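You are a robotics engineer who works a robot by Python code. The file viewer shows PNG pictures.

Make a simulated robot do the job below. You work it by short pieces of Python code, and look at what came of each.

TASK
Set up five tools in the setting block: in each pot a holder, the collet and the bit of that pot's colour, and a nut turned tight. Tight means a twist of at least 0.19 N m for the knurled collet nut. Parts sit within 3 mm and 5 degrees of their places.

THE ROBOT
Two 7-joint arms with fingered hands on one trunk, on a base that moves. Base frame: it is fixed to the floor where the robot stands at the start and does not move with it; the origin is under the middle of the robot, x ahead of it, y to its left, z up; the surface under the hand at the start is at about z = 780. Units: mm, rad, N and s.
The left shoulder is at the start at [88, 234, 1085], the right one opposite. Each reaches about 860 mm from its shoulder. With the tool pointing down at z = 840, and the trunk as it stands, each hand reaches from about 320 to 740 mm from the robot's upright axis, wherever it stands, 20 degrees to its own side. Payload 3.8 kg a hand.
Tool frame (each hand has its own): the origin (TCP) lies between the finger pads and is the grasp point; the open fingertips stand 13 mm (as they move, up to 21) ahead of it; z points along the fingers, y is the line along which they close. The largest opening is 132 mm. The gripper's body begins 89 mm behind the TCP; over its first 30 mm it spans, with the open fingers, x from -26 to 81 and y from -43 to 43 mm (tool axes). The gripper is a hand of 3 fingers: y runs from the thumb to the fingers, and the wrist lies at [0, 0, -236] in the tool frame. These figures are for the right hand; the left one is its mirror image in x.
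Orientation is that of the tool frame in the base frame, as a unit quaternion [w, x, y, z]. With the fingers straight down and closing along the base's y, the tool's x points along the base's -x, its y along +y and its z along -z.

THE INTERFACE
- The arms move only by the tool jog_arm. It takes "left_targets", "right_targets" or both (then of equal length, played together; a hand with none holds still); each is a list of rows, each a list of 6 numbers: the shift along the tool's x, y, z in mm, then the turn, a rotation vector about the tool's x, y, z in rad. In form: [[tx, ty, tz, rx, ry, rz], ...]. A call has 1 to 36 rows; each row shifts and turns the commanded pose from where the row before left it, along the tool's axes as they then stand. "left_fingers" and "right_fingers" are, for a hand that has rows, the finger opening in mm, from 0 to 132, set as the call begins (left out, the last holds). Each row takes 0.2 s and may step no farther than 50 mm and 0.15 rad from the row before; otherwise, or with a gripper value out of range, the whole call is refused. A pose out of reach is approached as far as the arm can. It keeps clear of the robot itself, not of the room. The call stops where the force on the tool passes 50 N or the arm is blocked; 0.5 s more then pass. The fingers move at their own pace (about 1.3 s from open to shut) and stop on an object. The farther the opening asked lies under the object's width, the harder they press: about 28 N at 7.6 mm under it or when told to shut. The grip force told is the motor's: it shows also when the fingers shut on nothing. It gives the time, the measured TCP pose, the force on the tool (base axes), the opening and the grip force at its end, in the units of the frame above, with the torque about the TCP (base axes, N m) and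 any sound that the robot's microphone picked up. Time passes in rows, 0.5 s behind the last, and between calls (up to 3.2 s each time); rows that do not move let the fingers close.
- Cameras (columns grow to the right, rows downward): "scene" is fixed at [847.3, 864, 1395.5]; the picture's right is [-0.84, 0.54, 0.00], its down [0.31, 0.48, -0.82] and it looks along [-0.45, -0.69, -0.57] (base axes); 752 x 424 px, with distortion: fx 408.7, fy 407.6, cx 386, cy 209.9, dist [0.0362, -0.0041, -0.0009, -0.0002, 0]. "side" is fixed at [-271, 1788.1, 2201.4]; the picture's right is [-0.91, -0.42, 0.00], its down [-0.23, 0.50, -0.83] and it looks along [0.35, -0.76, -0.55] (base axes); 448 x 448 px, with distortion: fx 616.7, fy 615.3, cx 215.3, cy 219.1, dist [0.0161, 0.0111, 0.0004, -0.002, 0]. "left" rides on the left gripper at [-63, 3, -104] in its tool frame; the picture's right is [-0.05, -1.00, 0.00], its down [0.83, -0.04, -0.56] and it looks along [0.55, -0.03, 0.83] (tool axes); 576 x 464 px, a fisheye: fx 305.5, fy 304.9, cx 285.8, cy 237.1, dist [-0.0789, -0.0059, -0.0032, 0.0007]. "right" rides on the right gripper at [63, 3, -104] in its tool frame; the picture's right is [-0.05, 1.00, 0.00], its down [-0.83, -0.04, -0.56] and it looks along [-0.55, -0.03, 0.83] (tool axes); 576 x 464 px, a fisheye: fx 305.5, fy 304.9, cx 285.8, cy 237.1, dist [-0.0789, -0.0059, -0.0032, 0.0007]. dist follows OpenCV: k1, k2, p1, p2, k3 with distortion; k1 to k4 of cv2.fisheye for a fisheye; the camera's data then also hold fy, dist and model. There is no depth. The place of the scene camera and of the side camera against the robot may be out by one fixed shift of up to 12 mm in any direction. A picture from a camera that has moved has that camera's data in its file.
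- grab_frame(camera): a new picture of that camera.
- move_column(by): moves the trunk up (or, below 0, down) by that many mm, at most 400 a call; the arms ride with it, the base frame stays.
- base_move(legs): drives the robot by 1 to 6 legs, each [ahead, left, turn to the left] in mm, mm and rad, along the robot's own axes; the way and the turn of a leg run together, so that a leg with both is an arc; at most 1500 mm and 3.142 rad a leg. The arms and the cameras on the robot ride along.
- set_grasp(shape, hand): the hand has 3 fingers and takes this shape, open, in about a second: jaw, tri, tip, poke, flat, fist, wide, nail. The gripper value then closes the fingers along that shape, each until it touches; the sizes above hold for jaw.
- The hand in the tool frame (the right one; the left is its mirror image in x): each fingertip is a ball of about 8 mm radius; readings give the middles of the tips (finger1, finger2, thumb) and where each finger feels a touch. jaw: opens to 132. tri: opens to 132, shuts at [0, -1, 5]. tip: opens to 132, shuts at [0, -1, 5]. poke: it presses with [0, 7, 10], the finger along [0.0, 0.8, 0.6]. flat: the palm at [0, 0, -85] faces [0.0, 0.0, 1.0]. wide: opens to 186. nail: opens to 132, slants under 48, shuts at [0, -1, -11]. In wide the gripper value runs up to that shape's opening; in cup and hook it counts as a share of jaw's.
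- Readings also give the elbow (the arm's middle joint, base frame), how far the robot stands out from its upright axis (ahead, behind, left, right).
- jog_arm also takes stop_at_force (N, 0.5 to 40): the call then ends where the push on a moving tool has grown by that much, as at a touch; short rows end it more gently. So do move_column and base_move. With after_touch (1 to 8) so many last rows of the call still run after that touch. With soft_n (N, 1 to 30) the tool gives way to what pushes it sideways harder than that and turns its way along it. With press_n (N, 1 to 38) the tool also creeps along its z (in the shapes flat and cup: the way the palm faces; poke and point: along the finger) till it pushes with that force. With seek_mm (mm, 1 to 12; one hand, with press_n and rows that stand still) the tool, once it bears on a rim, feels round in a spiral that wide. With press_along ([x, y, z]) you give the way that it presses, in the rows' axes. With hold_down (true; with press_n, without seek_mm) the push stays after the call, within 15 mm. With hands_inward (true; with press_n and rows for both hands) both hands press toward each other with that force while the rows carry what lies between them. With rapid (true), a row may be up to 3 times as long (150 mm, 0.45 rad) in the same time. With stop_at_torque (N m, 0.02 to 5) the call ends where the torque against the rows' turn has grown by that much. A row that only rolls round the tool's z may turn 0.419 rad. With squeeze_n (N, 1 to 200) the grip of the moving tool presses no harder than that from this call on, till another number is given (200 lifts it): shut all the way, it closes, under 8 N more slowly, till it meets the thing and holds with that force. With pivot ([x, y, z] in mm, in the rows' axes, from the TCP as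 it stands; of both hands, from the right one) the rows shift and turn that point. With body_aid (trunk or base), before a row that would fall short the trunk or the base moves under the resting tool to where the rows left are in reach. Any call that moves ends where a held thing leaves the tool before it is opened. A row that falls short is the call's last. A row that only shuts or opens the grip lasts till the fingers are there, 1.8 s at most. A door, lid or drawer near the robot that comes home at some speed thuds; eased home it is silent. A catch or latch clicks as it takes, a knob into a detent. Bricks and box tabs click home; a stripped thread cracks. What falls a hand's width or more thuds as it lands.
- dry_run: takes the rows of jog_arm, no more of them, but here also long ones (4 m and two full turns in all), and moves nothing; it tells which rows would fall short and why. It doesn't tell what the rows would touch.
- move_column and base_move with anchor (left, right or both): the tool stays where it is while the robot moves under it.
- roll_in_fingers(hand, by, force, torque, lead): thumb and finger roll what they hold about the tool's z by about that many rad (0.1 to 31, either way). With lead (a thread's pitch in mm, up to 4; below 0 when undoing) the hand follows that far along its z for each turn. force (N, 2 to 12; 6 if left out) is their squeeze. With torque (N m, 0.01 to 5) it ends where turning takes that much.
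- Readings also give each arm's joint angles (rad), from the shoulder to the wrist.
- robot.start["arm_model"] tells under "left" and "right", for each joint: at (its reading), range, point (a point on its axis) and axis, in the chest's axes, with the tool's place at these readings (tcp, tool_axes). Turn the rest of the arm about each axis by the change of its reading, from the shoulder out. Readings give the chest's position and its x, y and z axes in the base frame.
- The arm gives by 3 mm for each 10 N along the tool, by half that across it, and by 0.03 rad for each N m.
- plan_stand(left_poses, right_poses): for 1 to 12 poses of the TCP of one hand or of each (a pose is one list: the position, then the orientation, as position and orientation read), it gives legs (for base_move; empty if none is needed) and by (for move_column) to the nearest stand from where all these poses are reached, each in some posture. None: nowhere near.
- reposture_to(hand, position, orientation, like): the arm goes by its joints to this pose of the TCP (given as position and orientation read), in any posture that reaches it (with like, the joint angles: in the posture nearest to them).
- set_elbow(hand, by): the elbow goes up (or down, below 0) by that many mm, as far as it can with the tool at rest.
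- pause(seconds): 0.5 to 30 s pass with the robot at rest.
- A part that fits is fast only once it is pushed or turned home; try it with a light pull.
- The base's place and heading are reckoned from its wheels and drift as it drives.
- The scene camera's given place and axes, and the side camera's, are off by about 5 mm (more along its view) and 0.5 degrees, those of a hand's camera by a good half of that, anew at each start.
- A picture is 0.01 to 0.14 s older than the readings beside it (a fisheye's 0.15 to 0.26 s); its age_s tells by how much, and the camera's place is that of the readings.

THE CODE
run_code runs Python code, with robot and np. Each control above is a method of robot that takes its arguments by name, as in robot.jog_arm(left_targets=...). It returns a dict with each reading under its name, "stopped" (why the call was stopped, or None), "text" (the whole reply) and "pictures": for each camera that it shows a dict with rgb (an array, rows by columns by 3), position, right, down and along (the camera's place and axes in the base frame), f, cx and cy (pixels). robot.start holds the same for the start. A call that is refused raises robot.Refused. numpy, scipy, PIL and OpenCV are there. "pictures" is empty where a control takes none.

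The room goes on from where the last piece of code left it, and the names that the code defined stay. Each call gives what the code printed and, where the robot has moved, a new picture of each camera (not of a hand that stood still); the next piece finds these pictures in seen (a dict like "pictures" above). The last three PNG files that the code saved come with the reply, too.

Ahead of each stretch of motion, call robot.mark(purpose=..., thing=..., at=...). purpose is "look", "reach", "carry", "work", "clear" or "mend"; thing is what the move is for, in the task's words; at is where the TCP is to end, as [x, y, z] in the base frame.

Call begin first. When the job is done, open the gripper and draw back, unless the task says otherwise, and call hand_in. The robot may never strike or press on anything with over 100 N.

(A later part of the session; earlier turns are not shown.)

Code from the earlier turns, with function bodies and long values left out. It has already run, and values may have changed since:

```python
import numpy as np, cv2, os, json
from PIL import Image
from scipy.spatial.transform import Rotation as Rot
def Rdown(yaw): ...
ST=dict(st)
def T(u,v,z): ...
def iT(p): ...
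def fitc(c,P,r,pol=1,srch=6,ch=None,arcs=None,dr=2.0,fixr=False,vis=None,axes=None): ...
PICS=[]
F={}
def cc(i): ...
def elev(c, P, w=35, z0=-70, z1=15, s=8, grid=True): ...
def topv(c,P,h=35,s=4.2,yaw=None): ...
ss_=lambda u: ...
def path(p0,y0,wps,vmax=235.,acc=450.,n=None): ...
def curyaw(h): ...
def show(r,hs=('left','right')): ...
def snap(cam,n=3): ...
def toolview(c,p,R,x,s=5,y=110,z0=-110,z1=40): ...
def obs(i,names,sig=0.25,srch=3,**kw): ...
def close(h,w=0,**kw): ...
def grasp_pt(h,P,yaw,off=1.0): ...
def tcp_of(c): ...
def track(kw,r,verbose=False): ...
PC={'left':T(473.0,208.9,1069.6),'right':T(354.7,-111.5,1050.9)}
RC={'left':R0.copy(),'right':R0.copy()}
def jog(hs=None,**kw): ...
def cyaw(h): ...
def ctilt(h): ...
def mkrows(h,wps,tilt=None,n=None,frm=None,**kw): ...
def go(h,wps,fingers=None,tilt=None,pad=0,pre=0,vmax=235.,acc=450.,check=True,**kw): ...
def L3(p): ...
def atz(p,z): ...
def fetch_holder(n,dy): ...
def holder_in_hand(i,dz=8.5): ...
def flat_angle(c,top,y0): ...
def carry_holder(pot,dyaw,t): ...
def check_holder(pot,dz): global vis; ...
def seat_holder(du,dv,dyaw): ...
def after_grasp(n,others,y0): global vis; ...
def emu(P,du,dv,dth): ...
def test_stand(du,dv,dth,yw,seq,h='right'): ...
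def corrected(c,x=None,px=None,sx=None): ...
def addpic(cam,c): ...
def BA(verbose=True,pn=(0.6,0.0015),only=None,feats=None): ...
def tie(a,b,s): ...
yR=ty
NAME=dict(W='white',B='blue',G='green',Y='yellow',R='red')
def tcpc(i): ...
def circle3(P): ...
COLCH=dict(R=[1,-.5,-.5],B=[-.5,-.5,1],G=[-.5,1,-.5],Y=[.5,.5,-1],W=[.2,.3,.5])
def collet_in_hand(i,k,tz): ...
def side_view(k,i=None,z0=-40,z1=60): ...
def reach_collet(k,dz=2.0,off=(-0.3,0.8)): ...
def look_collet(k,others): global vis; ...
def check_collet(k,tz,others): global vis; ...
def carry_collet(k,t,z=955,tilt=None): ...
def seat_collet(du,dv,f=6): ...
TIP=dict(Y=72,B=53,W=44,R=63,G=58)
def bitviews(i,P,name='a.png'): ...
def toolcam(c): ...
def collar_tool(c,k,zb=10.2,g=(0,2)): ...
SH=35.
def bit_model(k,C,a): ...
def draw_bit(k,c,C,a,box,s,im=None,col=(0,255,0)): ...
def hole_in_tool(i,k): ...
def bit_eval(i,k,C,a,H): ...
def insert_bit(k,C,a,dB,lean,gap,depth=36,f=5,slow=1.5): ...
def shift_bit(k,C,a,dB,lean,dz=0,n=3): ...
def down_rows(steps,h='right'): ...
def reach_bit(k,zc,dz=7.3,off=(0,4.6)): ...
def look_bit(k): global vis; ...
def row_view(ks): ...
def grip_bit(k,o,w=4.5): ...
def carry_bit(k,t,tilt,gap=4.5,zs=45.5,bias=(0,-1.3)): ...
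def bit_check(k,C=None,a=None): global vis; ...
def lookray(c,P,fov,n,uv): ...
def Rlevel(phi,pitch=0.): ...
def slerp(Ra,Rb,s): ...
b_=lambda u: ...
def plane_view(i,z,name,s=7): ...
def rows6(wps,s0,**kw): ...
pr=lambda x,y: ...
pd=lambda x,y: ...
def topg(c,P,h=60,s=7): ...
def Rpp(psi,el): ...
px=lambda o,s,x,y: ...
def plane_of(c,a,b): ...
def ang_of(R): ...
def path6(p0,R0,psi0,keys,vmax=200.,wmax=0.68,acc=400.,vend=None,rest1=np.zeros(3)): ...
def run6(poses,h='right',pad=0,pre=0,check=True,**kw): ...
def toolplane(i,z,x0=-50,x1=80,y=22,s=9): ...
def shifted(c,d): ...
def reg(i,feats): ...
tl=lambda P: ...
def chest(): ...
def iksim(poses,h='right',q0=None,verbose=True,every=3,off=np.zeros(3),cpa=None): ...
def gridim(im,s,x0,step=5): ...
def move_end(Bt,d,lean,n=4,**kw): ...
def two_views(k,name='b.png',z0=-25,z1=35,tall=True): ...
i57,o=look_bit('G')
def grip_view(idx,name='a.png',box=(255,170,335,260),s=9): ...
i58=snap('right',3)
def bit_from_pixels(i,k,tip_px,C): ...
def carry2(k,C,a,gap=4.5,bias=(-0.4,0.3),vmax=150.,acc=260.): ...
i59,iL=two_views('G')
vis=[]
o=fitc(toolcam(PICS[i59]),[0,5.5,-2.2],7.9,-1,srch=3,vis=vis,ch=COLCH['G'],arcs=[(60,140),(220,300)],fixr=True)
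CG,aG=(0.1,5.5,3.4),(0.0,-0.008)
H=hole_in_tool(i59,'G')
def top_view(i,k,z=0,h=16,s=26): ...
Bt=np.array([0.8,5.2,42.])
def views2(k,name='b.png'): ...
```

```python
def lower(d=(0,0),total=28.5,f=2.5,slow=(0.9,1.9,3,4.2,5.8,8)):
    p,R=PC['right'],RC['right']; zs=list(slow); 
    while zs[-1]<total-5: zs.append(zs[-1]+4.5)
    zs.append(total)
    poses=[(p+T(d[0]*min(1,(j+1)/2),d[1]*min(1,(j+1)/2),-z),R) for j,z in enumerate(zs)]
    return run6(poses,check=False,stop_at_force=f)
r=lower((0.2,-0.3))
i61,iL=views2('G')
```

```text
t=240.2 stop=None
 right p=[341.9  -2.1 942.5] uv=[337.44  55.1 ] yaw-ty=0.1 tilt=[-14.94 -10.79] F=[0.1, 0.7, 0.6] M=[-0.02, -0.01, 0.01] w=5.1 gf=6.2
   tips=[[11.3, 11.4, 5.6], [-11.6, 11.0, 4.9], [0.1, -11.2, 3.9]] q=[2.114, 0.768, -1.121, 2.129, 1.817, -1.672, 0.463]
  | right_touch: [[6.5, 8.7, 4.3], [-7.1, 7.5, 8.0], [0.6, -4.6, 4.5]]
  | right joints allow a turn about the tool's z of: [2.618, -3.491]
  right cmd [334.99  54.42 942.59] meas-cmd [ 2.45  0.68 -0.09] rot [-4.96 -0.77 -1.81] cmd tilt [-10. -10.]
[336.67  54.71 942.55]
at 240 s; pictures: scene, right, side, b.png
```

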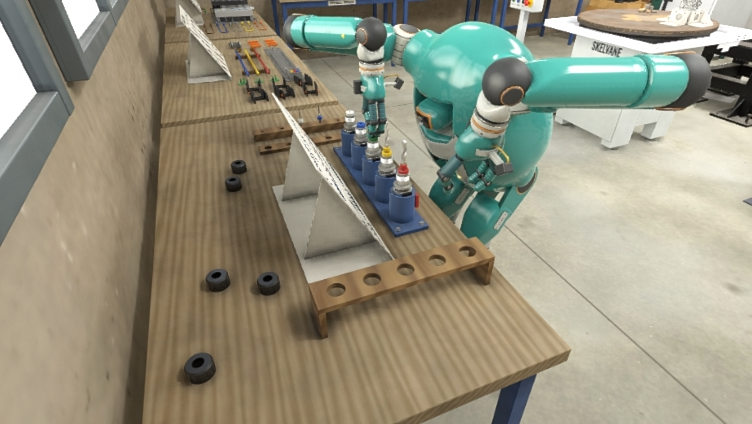

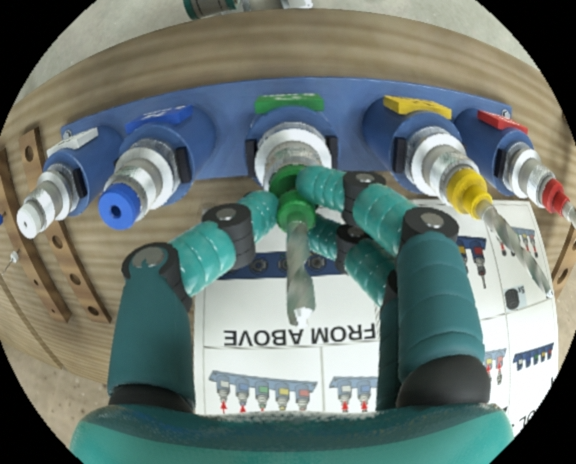

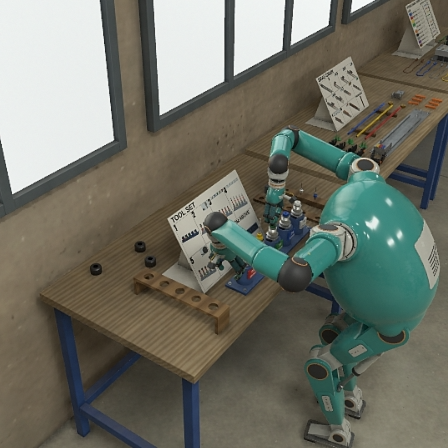

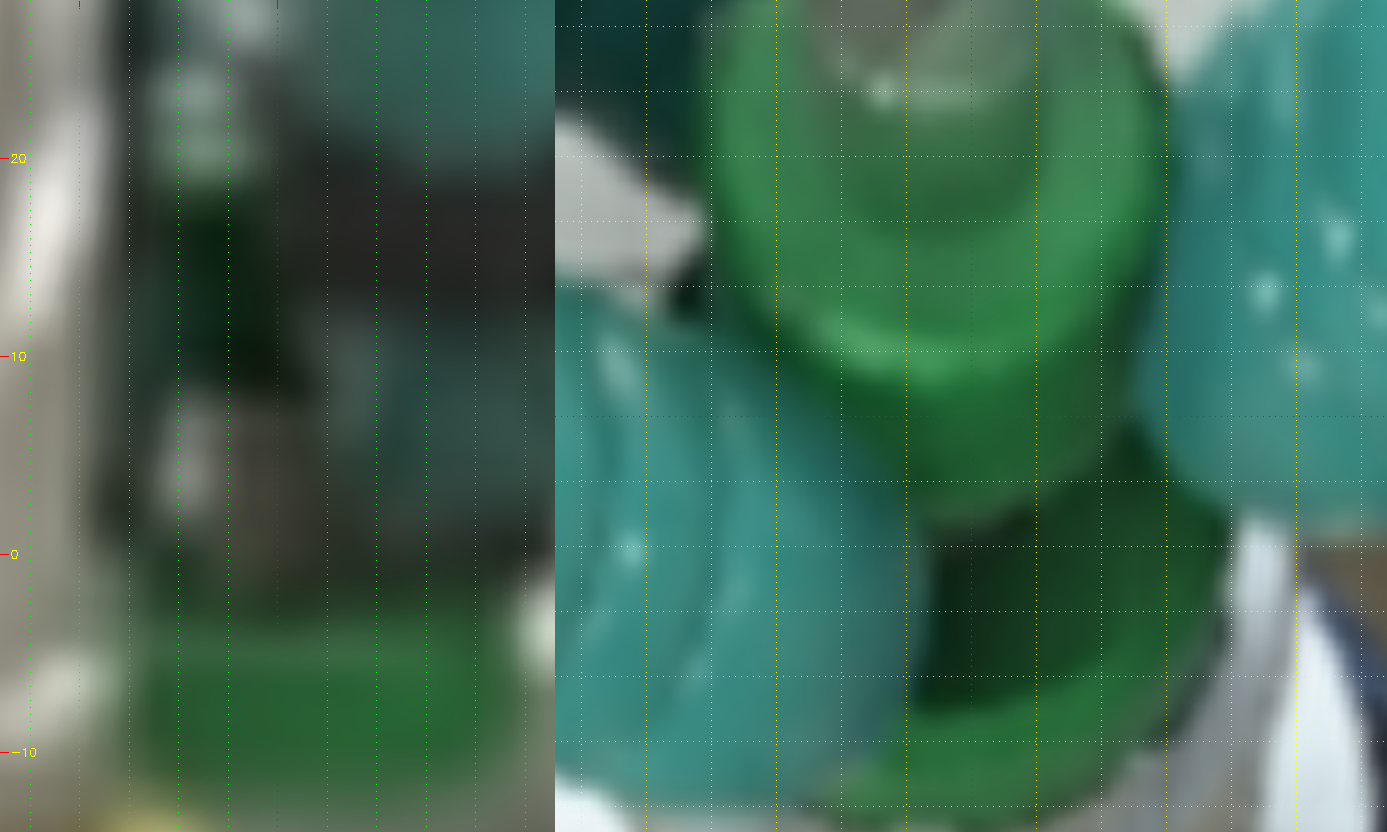

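```python
def to_bit(k,g,zc):
    robot.mark(purpose='reach',thing=NAME[k]+' bit',at=L3(g))
    p=PC['right']; y0=cyaw('right'); u0,v0,_=iT(p); u1=iT(g)[0]; zt=823+TIP[k]+35
    wps=[(atz(p,zc+6),y0,130,10),(T(u0+(u1-u0)*0.3,-200,max(zt+30,985)),yR,None,60),(atz(g,zt+12),yR,None,16),(g+[0,0,10],yR,80,3),(g,yR,25)]
    return go('right',wps,fingers=32,pre=3,pad=1)
r=to_bit('B',T(375.8,-372.6,828.2),1014)
i62,o=look_bit('B')
vis=[]; o2=fitc(toolcam(PICS[i62]),[0,5,o[2]-11.6],7.9,-1,srch=4,vis=vis,ch=COLCH['B'],arcs=[(60,140),(220,300)],fixr=True); print(o2[0])
grip_view([i57,i62],'a.png',box=(265,175,335,335),s=7)
cL=cc(snap('left',5)); Image.fromarray(gridim(elev(cL,F['kG'],w=40,z0=-40,z1=80,s=8),8,-40)).save('b.png')
```

```text
t=246.4 stop=None
 right p=[ 310.4 -429.9  826.5] uv=[ 377.91 -371.95] yaw-ty=0.1 tilt=[-2.16 -1.83] F=[-1.2, -0.3, 0.8] M=[0.07, 0.02, 0.0] w=32.5 gf=0.1
   tips=[[11.5, 23.6, 5.4], [-11.8, 24.2, 4.8], [0.9, -25.1, 4.0]] q=[1.491, 2.206, -1.382, 2.332, 1.726, -1.086, -0.904]
  | right joints allow a turn about the tool's z of: [3.84, -2.094]
  right cmd [ 375.8 -372.6  828.2] meas-cmd [ 2.11  0.65 -1.7 ] rot [-2.16 -1.82 -1.88] cmd tilt [-0.  0.]
z 827.0671637050932 collar bottom edge in tool [0.55 2.8  9.87]
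[ 1.44  2.81 -1.73]
at 246 s; pictures: scene, right, side, c.png, a.png, b.png
```

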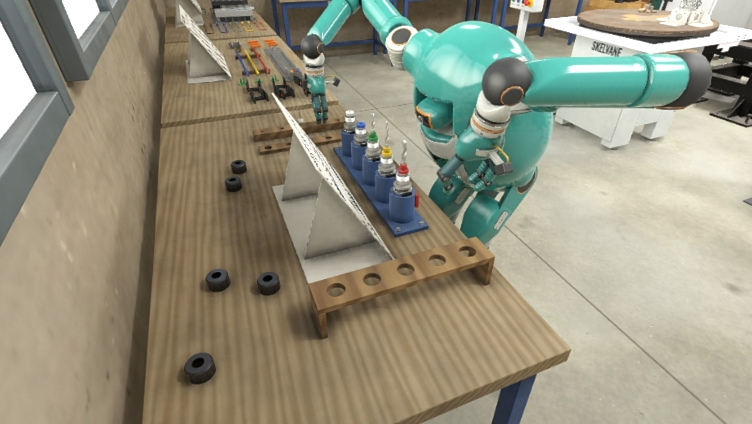

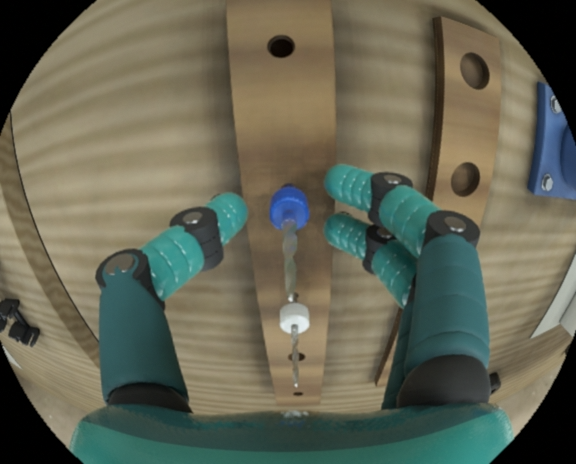

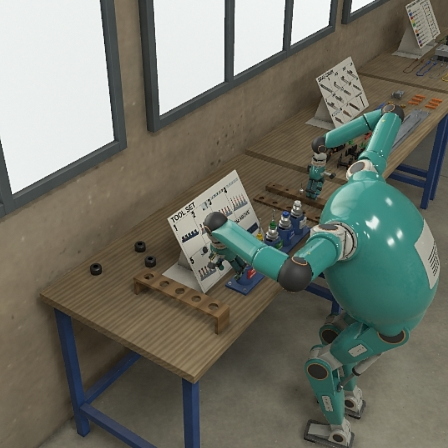

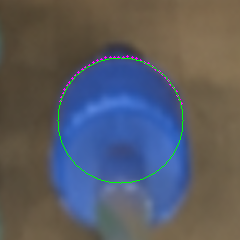

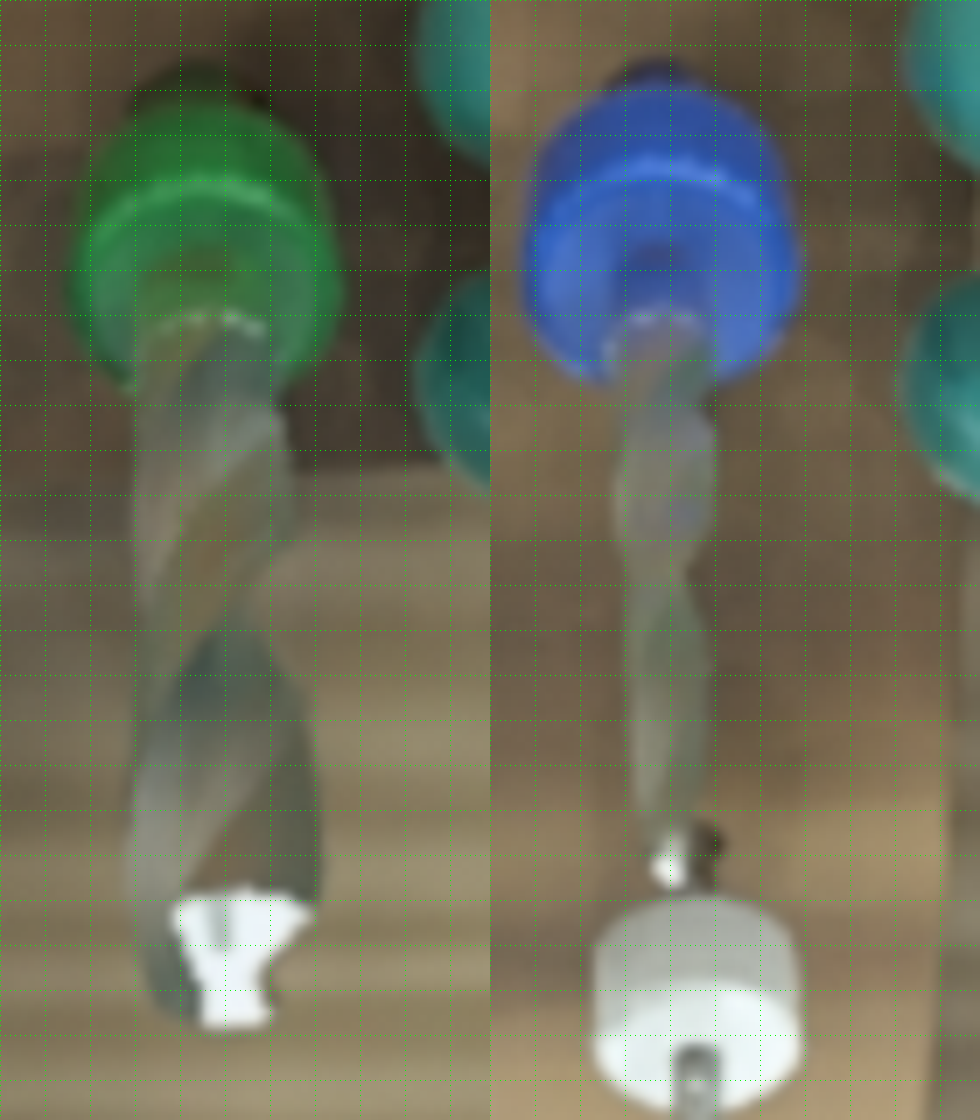

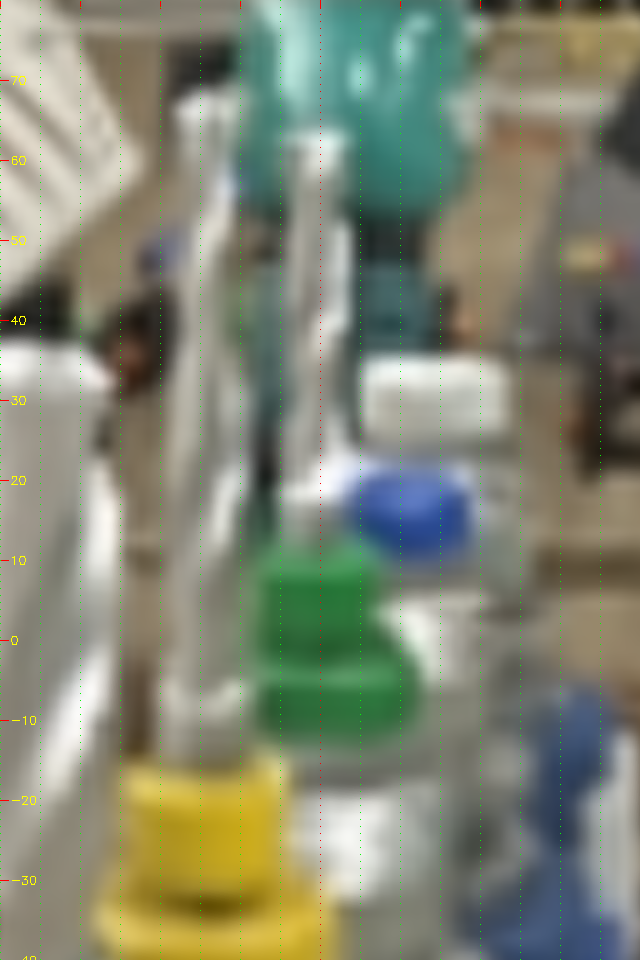

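```python
d=RC['right'].T@T(-1.6,-2.4,1.5)
r=jog(right_targets=[[*map(float,d),0,0,0]]+[[0.]*6]*8,right_fingers=3.0,squeeze_n=5)
i63=snap('right',3); print(circle3(ST['right_fingertips']))
def collar_top(i,k,z):
    o=fitc(toolcam(PICS[i]),[0,5,z],7.9,-1,srch=4,ch=COLCH[k],arcs=[(60,140),(220,300)],fixr=True); print('collar top',o[0],round(o[3],2)); return o[0]
o2=collar_top(i63,'B',-1.0)
Image.fromarray(np.hstack([draw_bit('B',toolcam(PICS[i62]),(1.44,2.8,3.8),(0,0),(265,165,335,325),7),draw_bit('B',toolcam(PICS[i63]),o2+[0,0,5.5],(0,0),(265,165,335,325),7)])).save('b.png')
```

```text
t=248.3 stop=None
 right p=[ 308.  -431.7  828.9] uv=[ 375.85 -374.12] yaw-ty=0.1 tilt=[-2.16 -1.83] F=[-0.3, -0.1, 0.3] M=[0.02, -0.01, -0.03] w=8.9 gf=5.0
   tips=[[11.9, 10.0, 5.2], [-12.2, 10.8, 5.6], [0.2, -13.8, 2.5]] q=[1.492, 2.22, -1.382, 2.334, 1.733, -1.084, -0.918]
  | left_mean force: [0.01, -0.08, -0.1]
  | right_mean force: [0.03, 0.55, -0.03]
  | right_touch: [[6.0, 7.2, 4.2], [-5.8, 7.2, 4.9], [0.8, -5.6, 2.1]]
  | right joints allow a turn about the tool's z of: [3.84, -2.094]
  right cmd [ 374.2 -375.   829.7] meas-cmd [ 1.65  0.88 -0.8 ] rot [-2.16 -1.82 -1.88] cmd tilt [-0.  0.]
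(array([-0.45,  1.3 ]), np.float64(15.110537232722548))
collar top [ 0.5   3.27 -1.  ] 0.38
at 248 s; pictures: scene, right, side, b.png
```

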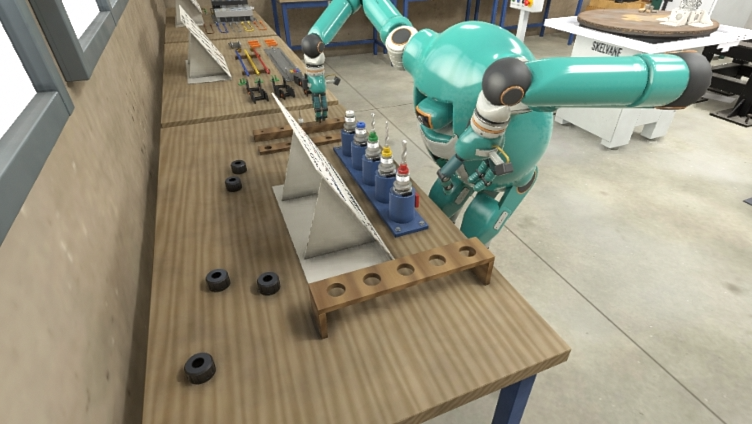

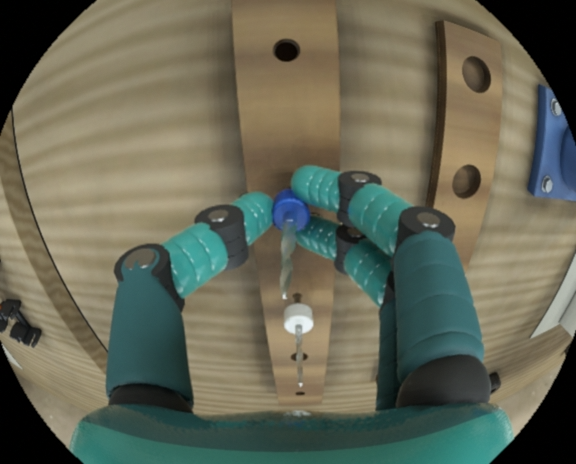

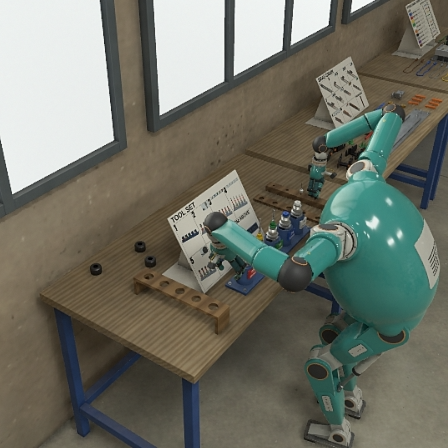

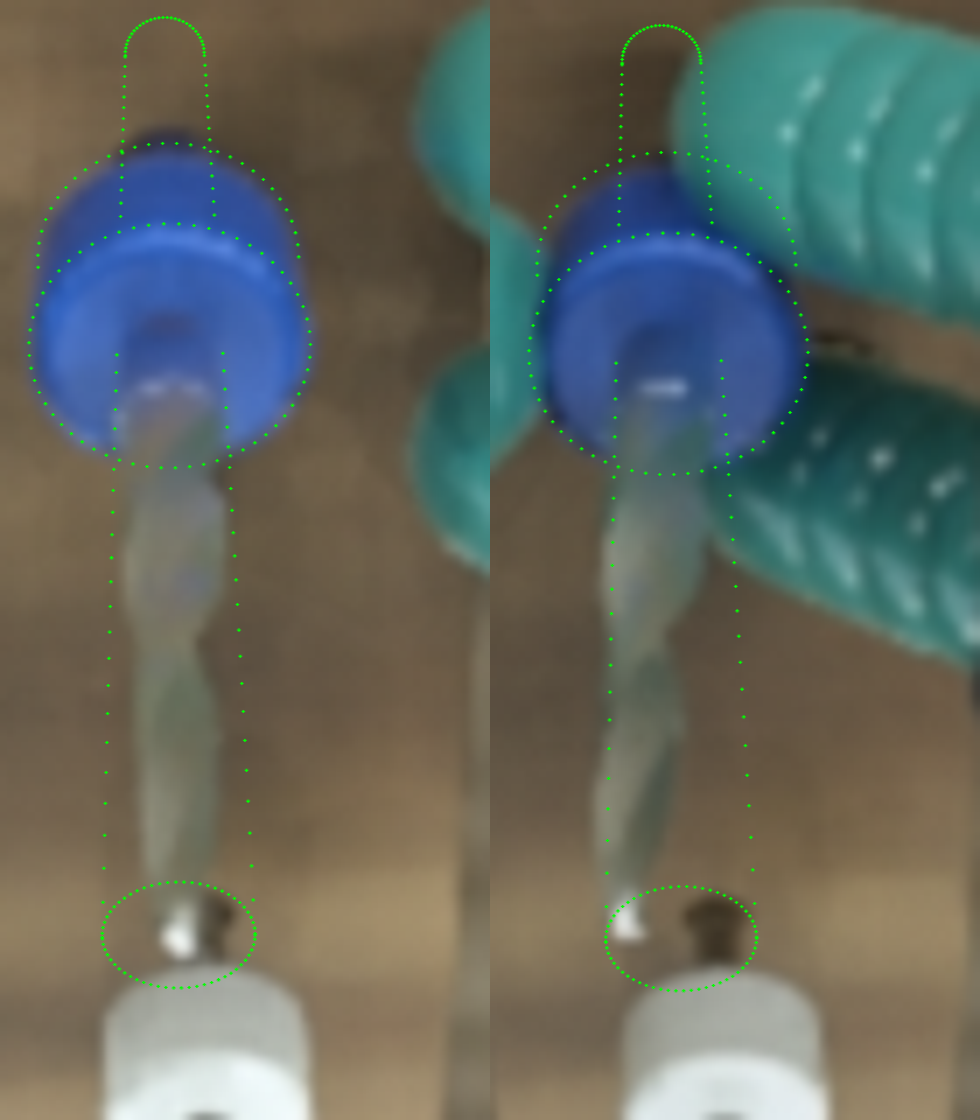

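```python
print(iT(F['kG']),iT(F['kB']),iT(F['kW']))
r=carry2('B',(1.0,4.3,1.5),(0.0,0.012),gap=5.4,bias=(-1.3,0.7),vmax=160.)
i64,iL=views2('B'); o2=collar_top(i64,'B',-1.0)
Image.fromarray(draw_bit('B',toolcam(PICS[i64]),o2+[0,0,5.5],(0,0),(265,135,335,325),6)).save('a.png')
Image.fromarray(gridim(elev(cc(iL),F['kB'],w=30,z0=-30,z1=110,s=8),8,-30)).save('c.png')
```

```text
[336.05  59.2  928.07] [336.24 -35.99 928.2 ] [ 336.26 -130.94  928.13]
22 [335.94 -39.57 975.65]
t=253.0 stop=None
 right p=[326.9 -95.3 975.5] uv=[338.23 -39.3 ] yaw-ty=0.1 tilt=[ 9.96 -0.83] F=[-1.0, 0.2, 0.4] M=[0.02, -0.02, -0.01] w=8.5 gf=5.5
   tips=[[11.9, 10.0, 5.2], [-12.0, 9.9, 5.0], [0.2, -13.8, 2.5]] q=[2.07, 1.058, -0.997, 2.302, 1.979, -1.73, 0.377]
  | right_touch: [[6.4, 6.9, 4.9], [-6.4, 7.0, 4.1], [0.1, -5.0, 3.2]]
  | right joints allow a turn about the tool's z of: [2.793, -3.491]
  right cmd [335.94 -39.57 975.65] meas-cmd [ 2.29  0.28 -0.15] rot [-2.04 -0.85 -1.88] cmd tilt [12.  0.]
[338.67 -37.06 975.84]
collar top [ 0.02  3.56 -1.  ] 1.35
at 253 s; pictures: scene, right, side, b.png, a.png, c.png
```

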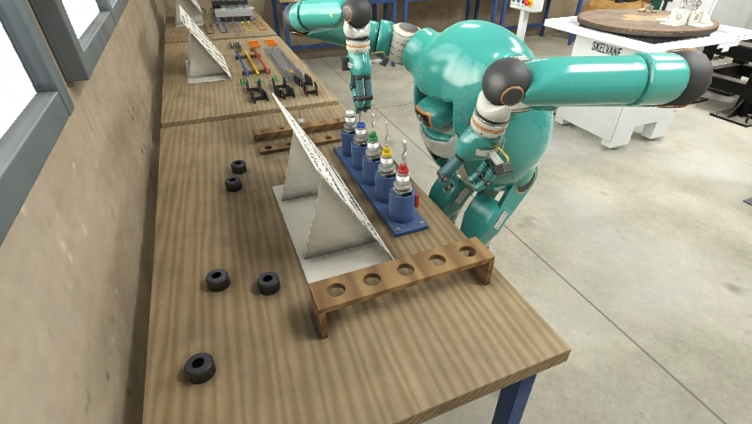

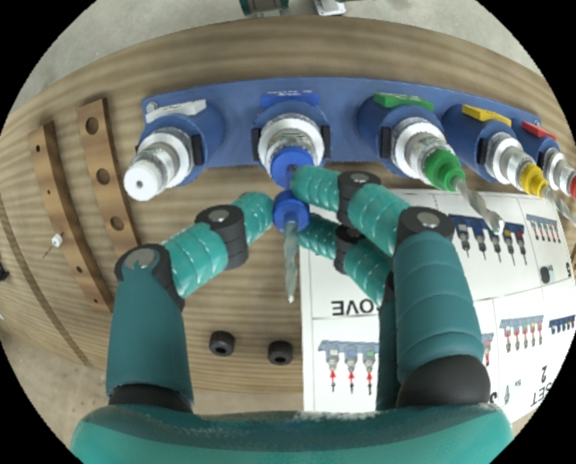

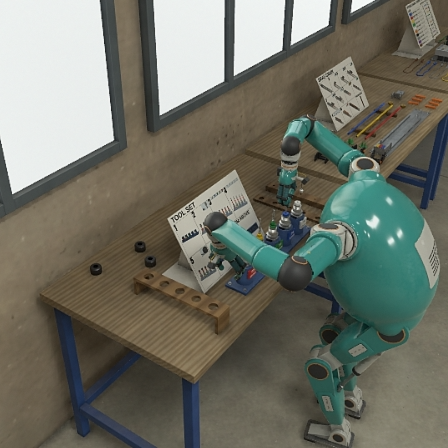

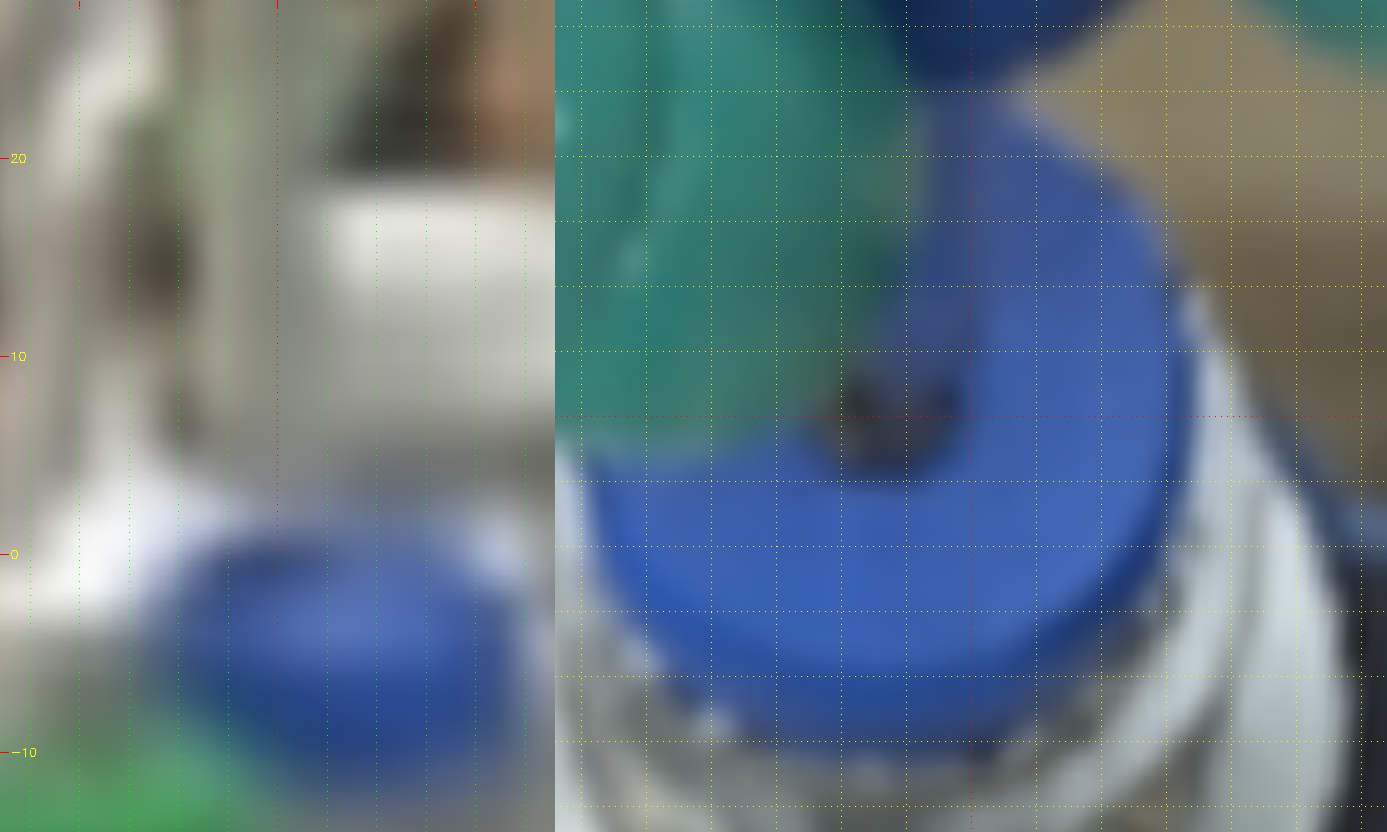

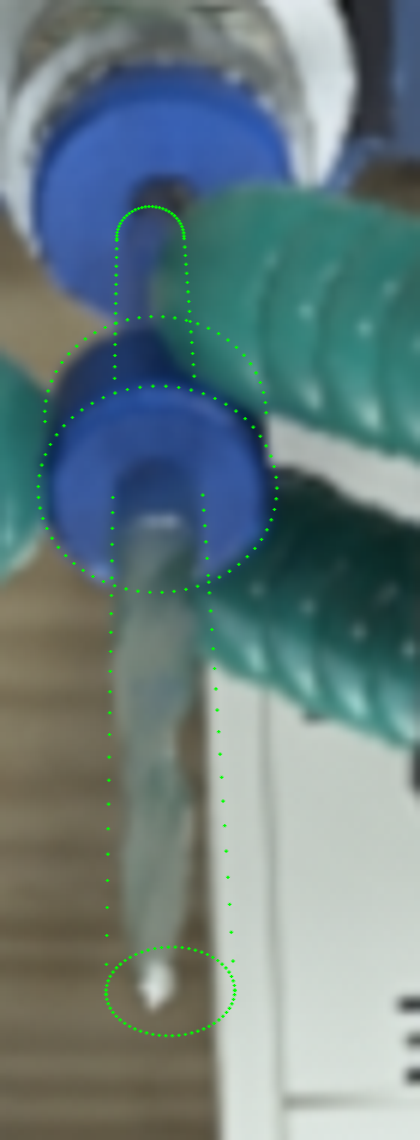

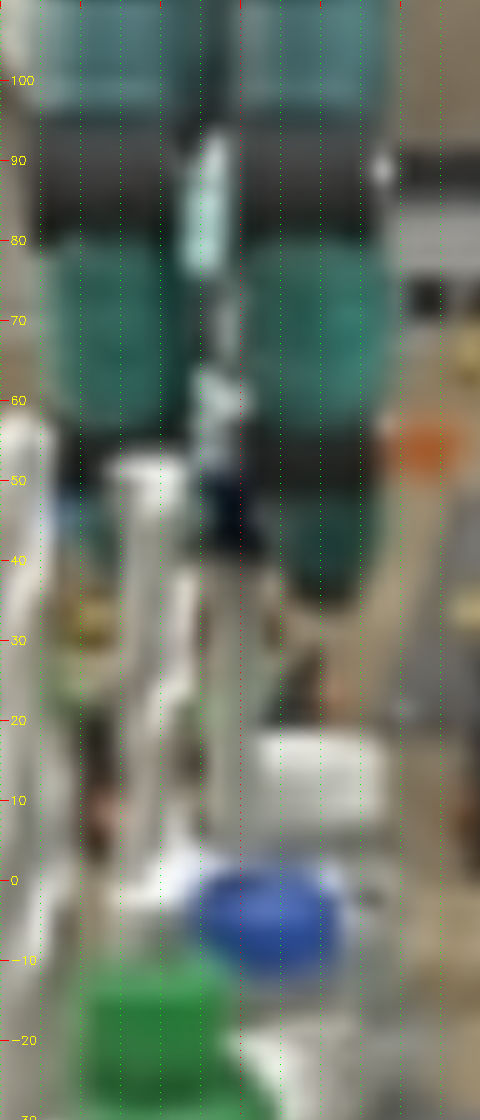

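```python
Bt=np.array([0.8,4.0,42.])
r=move_end(Bt,(-1.2,0.7,-3.0),(0,0),n=2,stop_at_force=2.5)
i65,iL=views2('B')
```

```text
t=253.8 stop=None
 right p=[325.7 -92.9 971.2] uv=[336.65 -37.13] yaw-ty=0.1 tilt=[ 9.96 -0.83] F=[0.0, -0.1, -0.9] M=[-0.03, -0.02, 0.02] w=8.5 gf=4.9
   tips=[[11.9, 10.0, 5.2], [-12.0, 9.9, 5.0], [0.2, -13.8, 2.5]] q=[2.065, 1.054, -1.0, 2.309, 1.972, -1.724, 0.382]
  | right_touch: [[5.6, 6.7, 4.5], [-5.2, 7.8, 5.0], [-0.3, -5.7, 3.3]]
  | right joints allow a turn about the tool's z of: [2.793, -3.491]
  right cmd [334.74 -38.87 972.65] meas-cmd [ 1.91  1.74 -1.45] rot [-2.04 -0.85 -1.88] cmd tilt [12.  0.]
[336.27 -37.39 971.7 ]
at 254 s; pictures: scene, right, side, b.png
```

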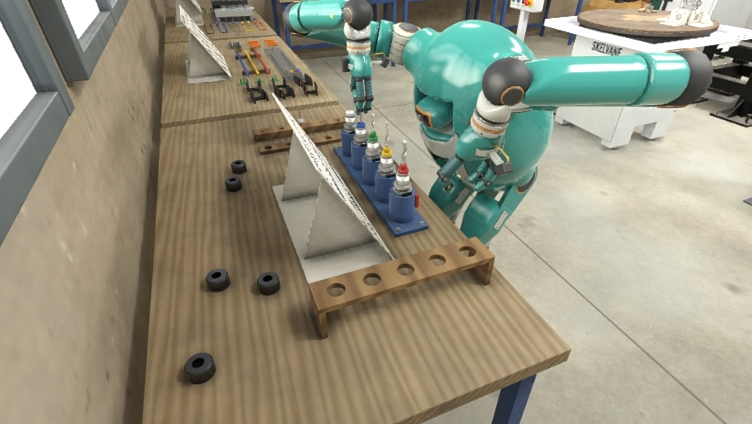

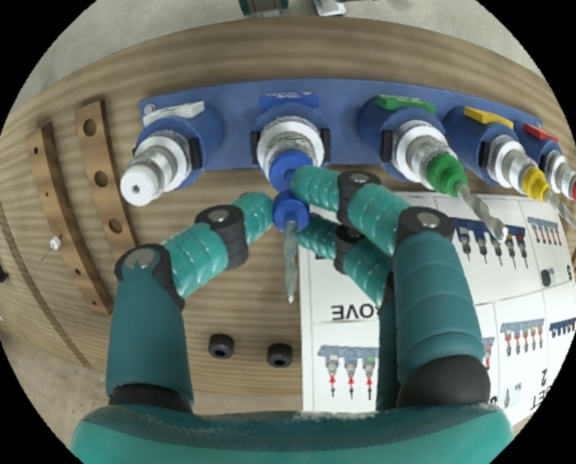

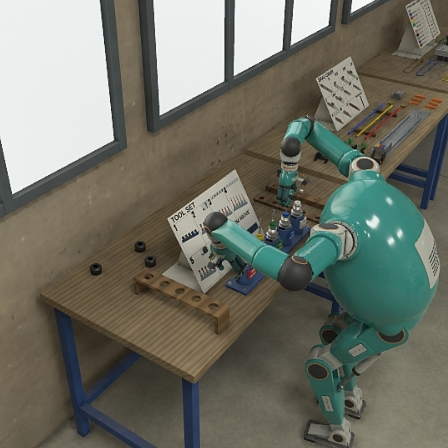

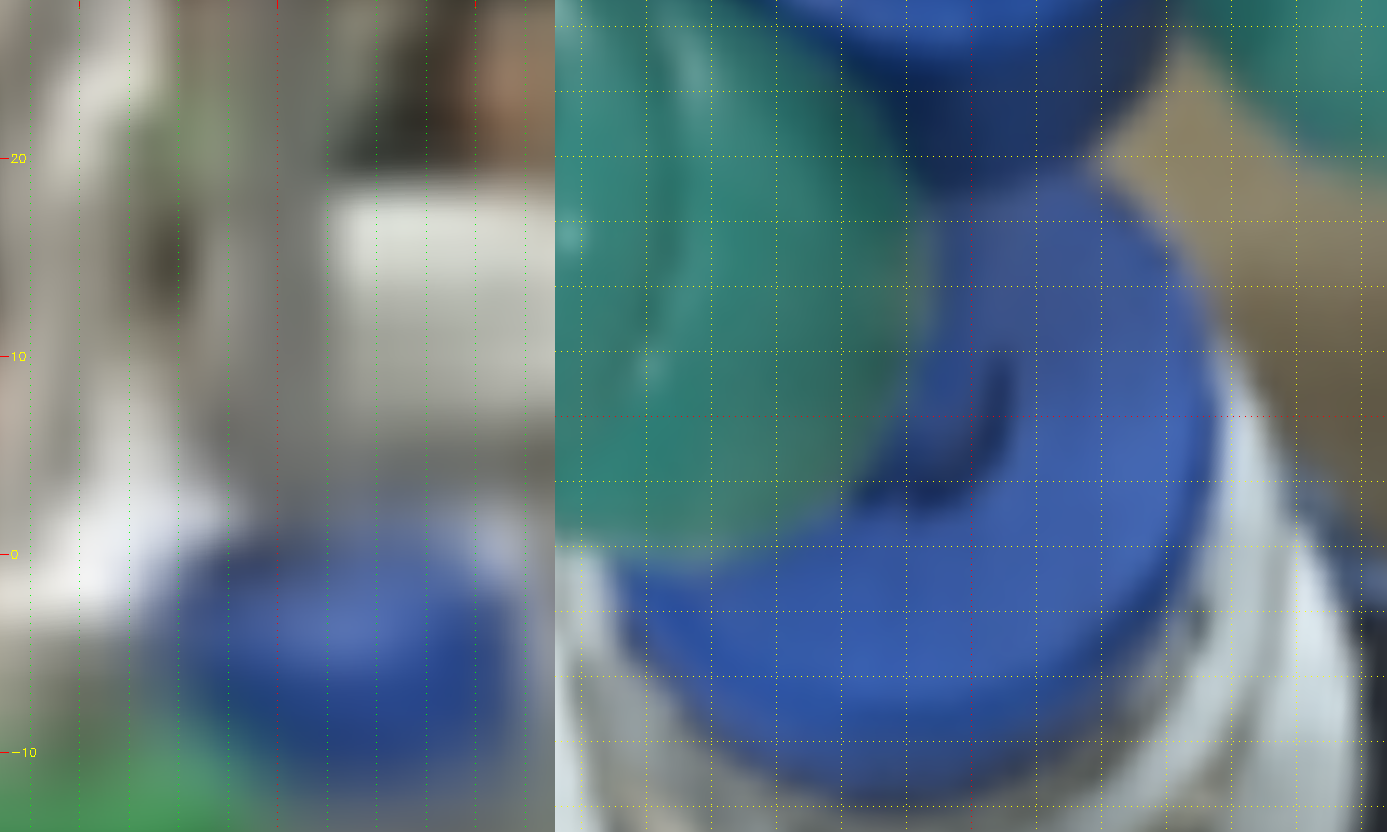

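```python
r=lower((-0.35,-0.45),total=30.,f=2.5)
i66,iL=views2('B')
```

```text
t=256.4 stop=None
 right p=[325.7 -93.9 941.1] uv=[336.82 -38.12] yaw-ty=0.1 tilt=[ 7.8  -2.66] F=[-1.0, 0.3, 1.0] M=[0.04, 0.01, -0.02] w=8.0 gf=4.8
   tips=[[11.9, 10.0, 5.2], [-12.0, 9.9, 5.0], [0.2, -13.8, 2.5]] q=[2.004, 1.047, -1.037, 2.349, 1.89, -1.689, 0.394]
  | right_touch: [[6.0, 8.7, 9.1], [-7.2, 7.6, 5.7], [-0.2, -5.5, 2.8]]
  | right joints allow a turn about the tool's z of: [2.793, -3.491]
  right cmd [334.39 -39.32 942.65] meas-cmd [ 2.43  1.21 -1.55] rot [-4.2  -2.67 -1.87] cmd tilt [12.  0.]
[336.79 -38.12 942.26]
at 256 s; pictures: scene, right, side, b.png
```

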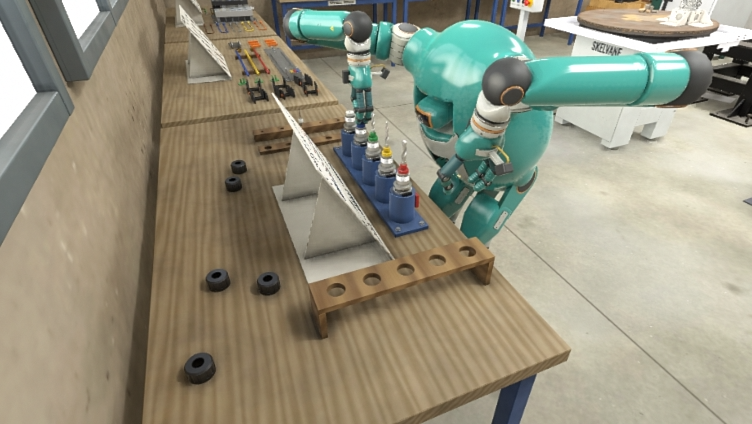

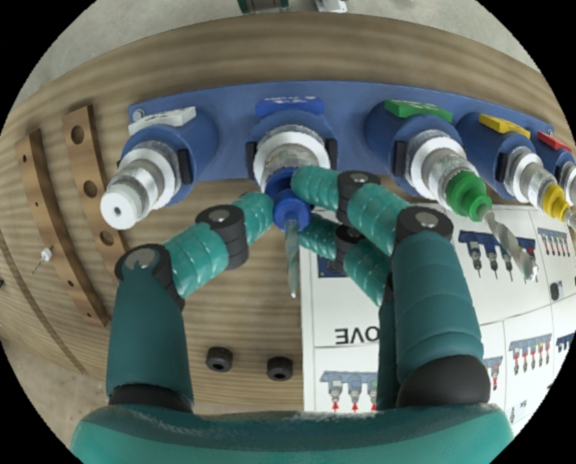

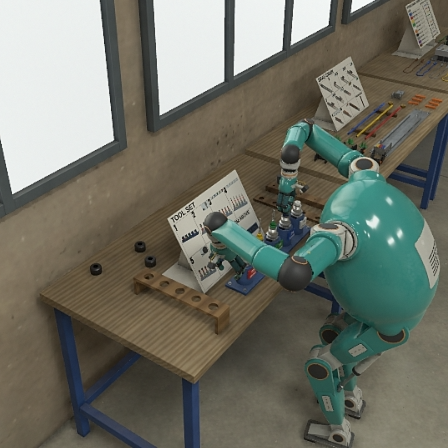

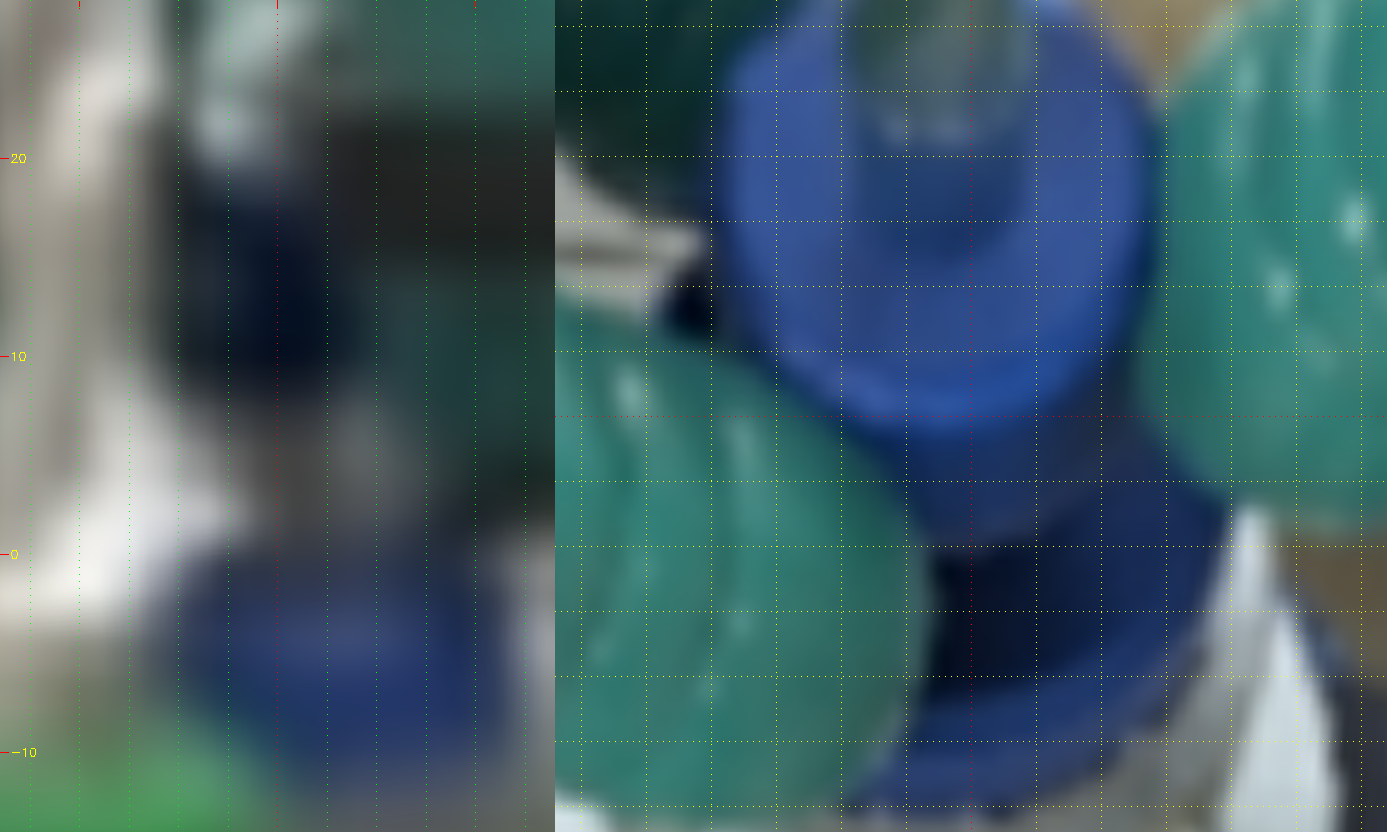

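```python
r=to_bit('W',T(442.9,-373.6,829.6),1010)
i67=snap('right',4); z=0.5*(tcpc(i67)[0][2]+ST['right_position'][2]); print(z); o2=collar_top(i67,'W',-1.4+z-827.4)
Image.fromarray(draw_bit('W',toolcam(PICS[i67]),o2+[0,0,5.5],(0,0),(265,165,335,305),7)).save('a.png')
cL=cc(snap('left',5)); Image.fromarray(gridim(elev(cL,F['kB'],w=40,z0=-40,z1=80,s=8),8,-40)).save('b.png')
```

```text
t=262.1 stop=None
 right p=[ 375.3 -442.   828.9] uv=[ 443.92 -373.02] yaw-ty=0.1 tilt=[0.17 1.99] F=[-0.5, -0.8, 0.7] M=[-0.04, 0.01, 0.01] w=32.2 gf=0.0
   tips=[[11.6, 23.7, 5.2], [-11.9, 25.0, 4.7], [0.2, -25.2, 4.1]] q=[1.393, 2.032, -1.204, 2.107, 1.772, -1.175, -0.944]
  | right joints allow a turn about the tool's z of: [3.84, -1.92]
  right cmd [ 442.9 -373.6  829.6] meas-cmd [ 1.02  0.58 -0.7 ] rot [ 0.17  1.99 -1.88] cmd tilt [ 0. -0.]
828.8818209520621
collar top [0.68 4.5  0.08] 0.18
at 262 s; pictures: scene, right, side, a.png, b.png
```

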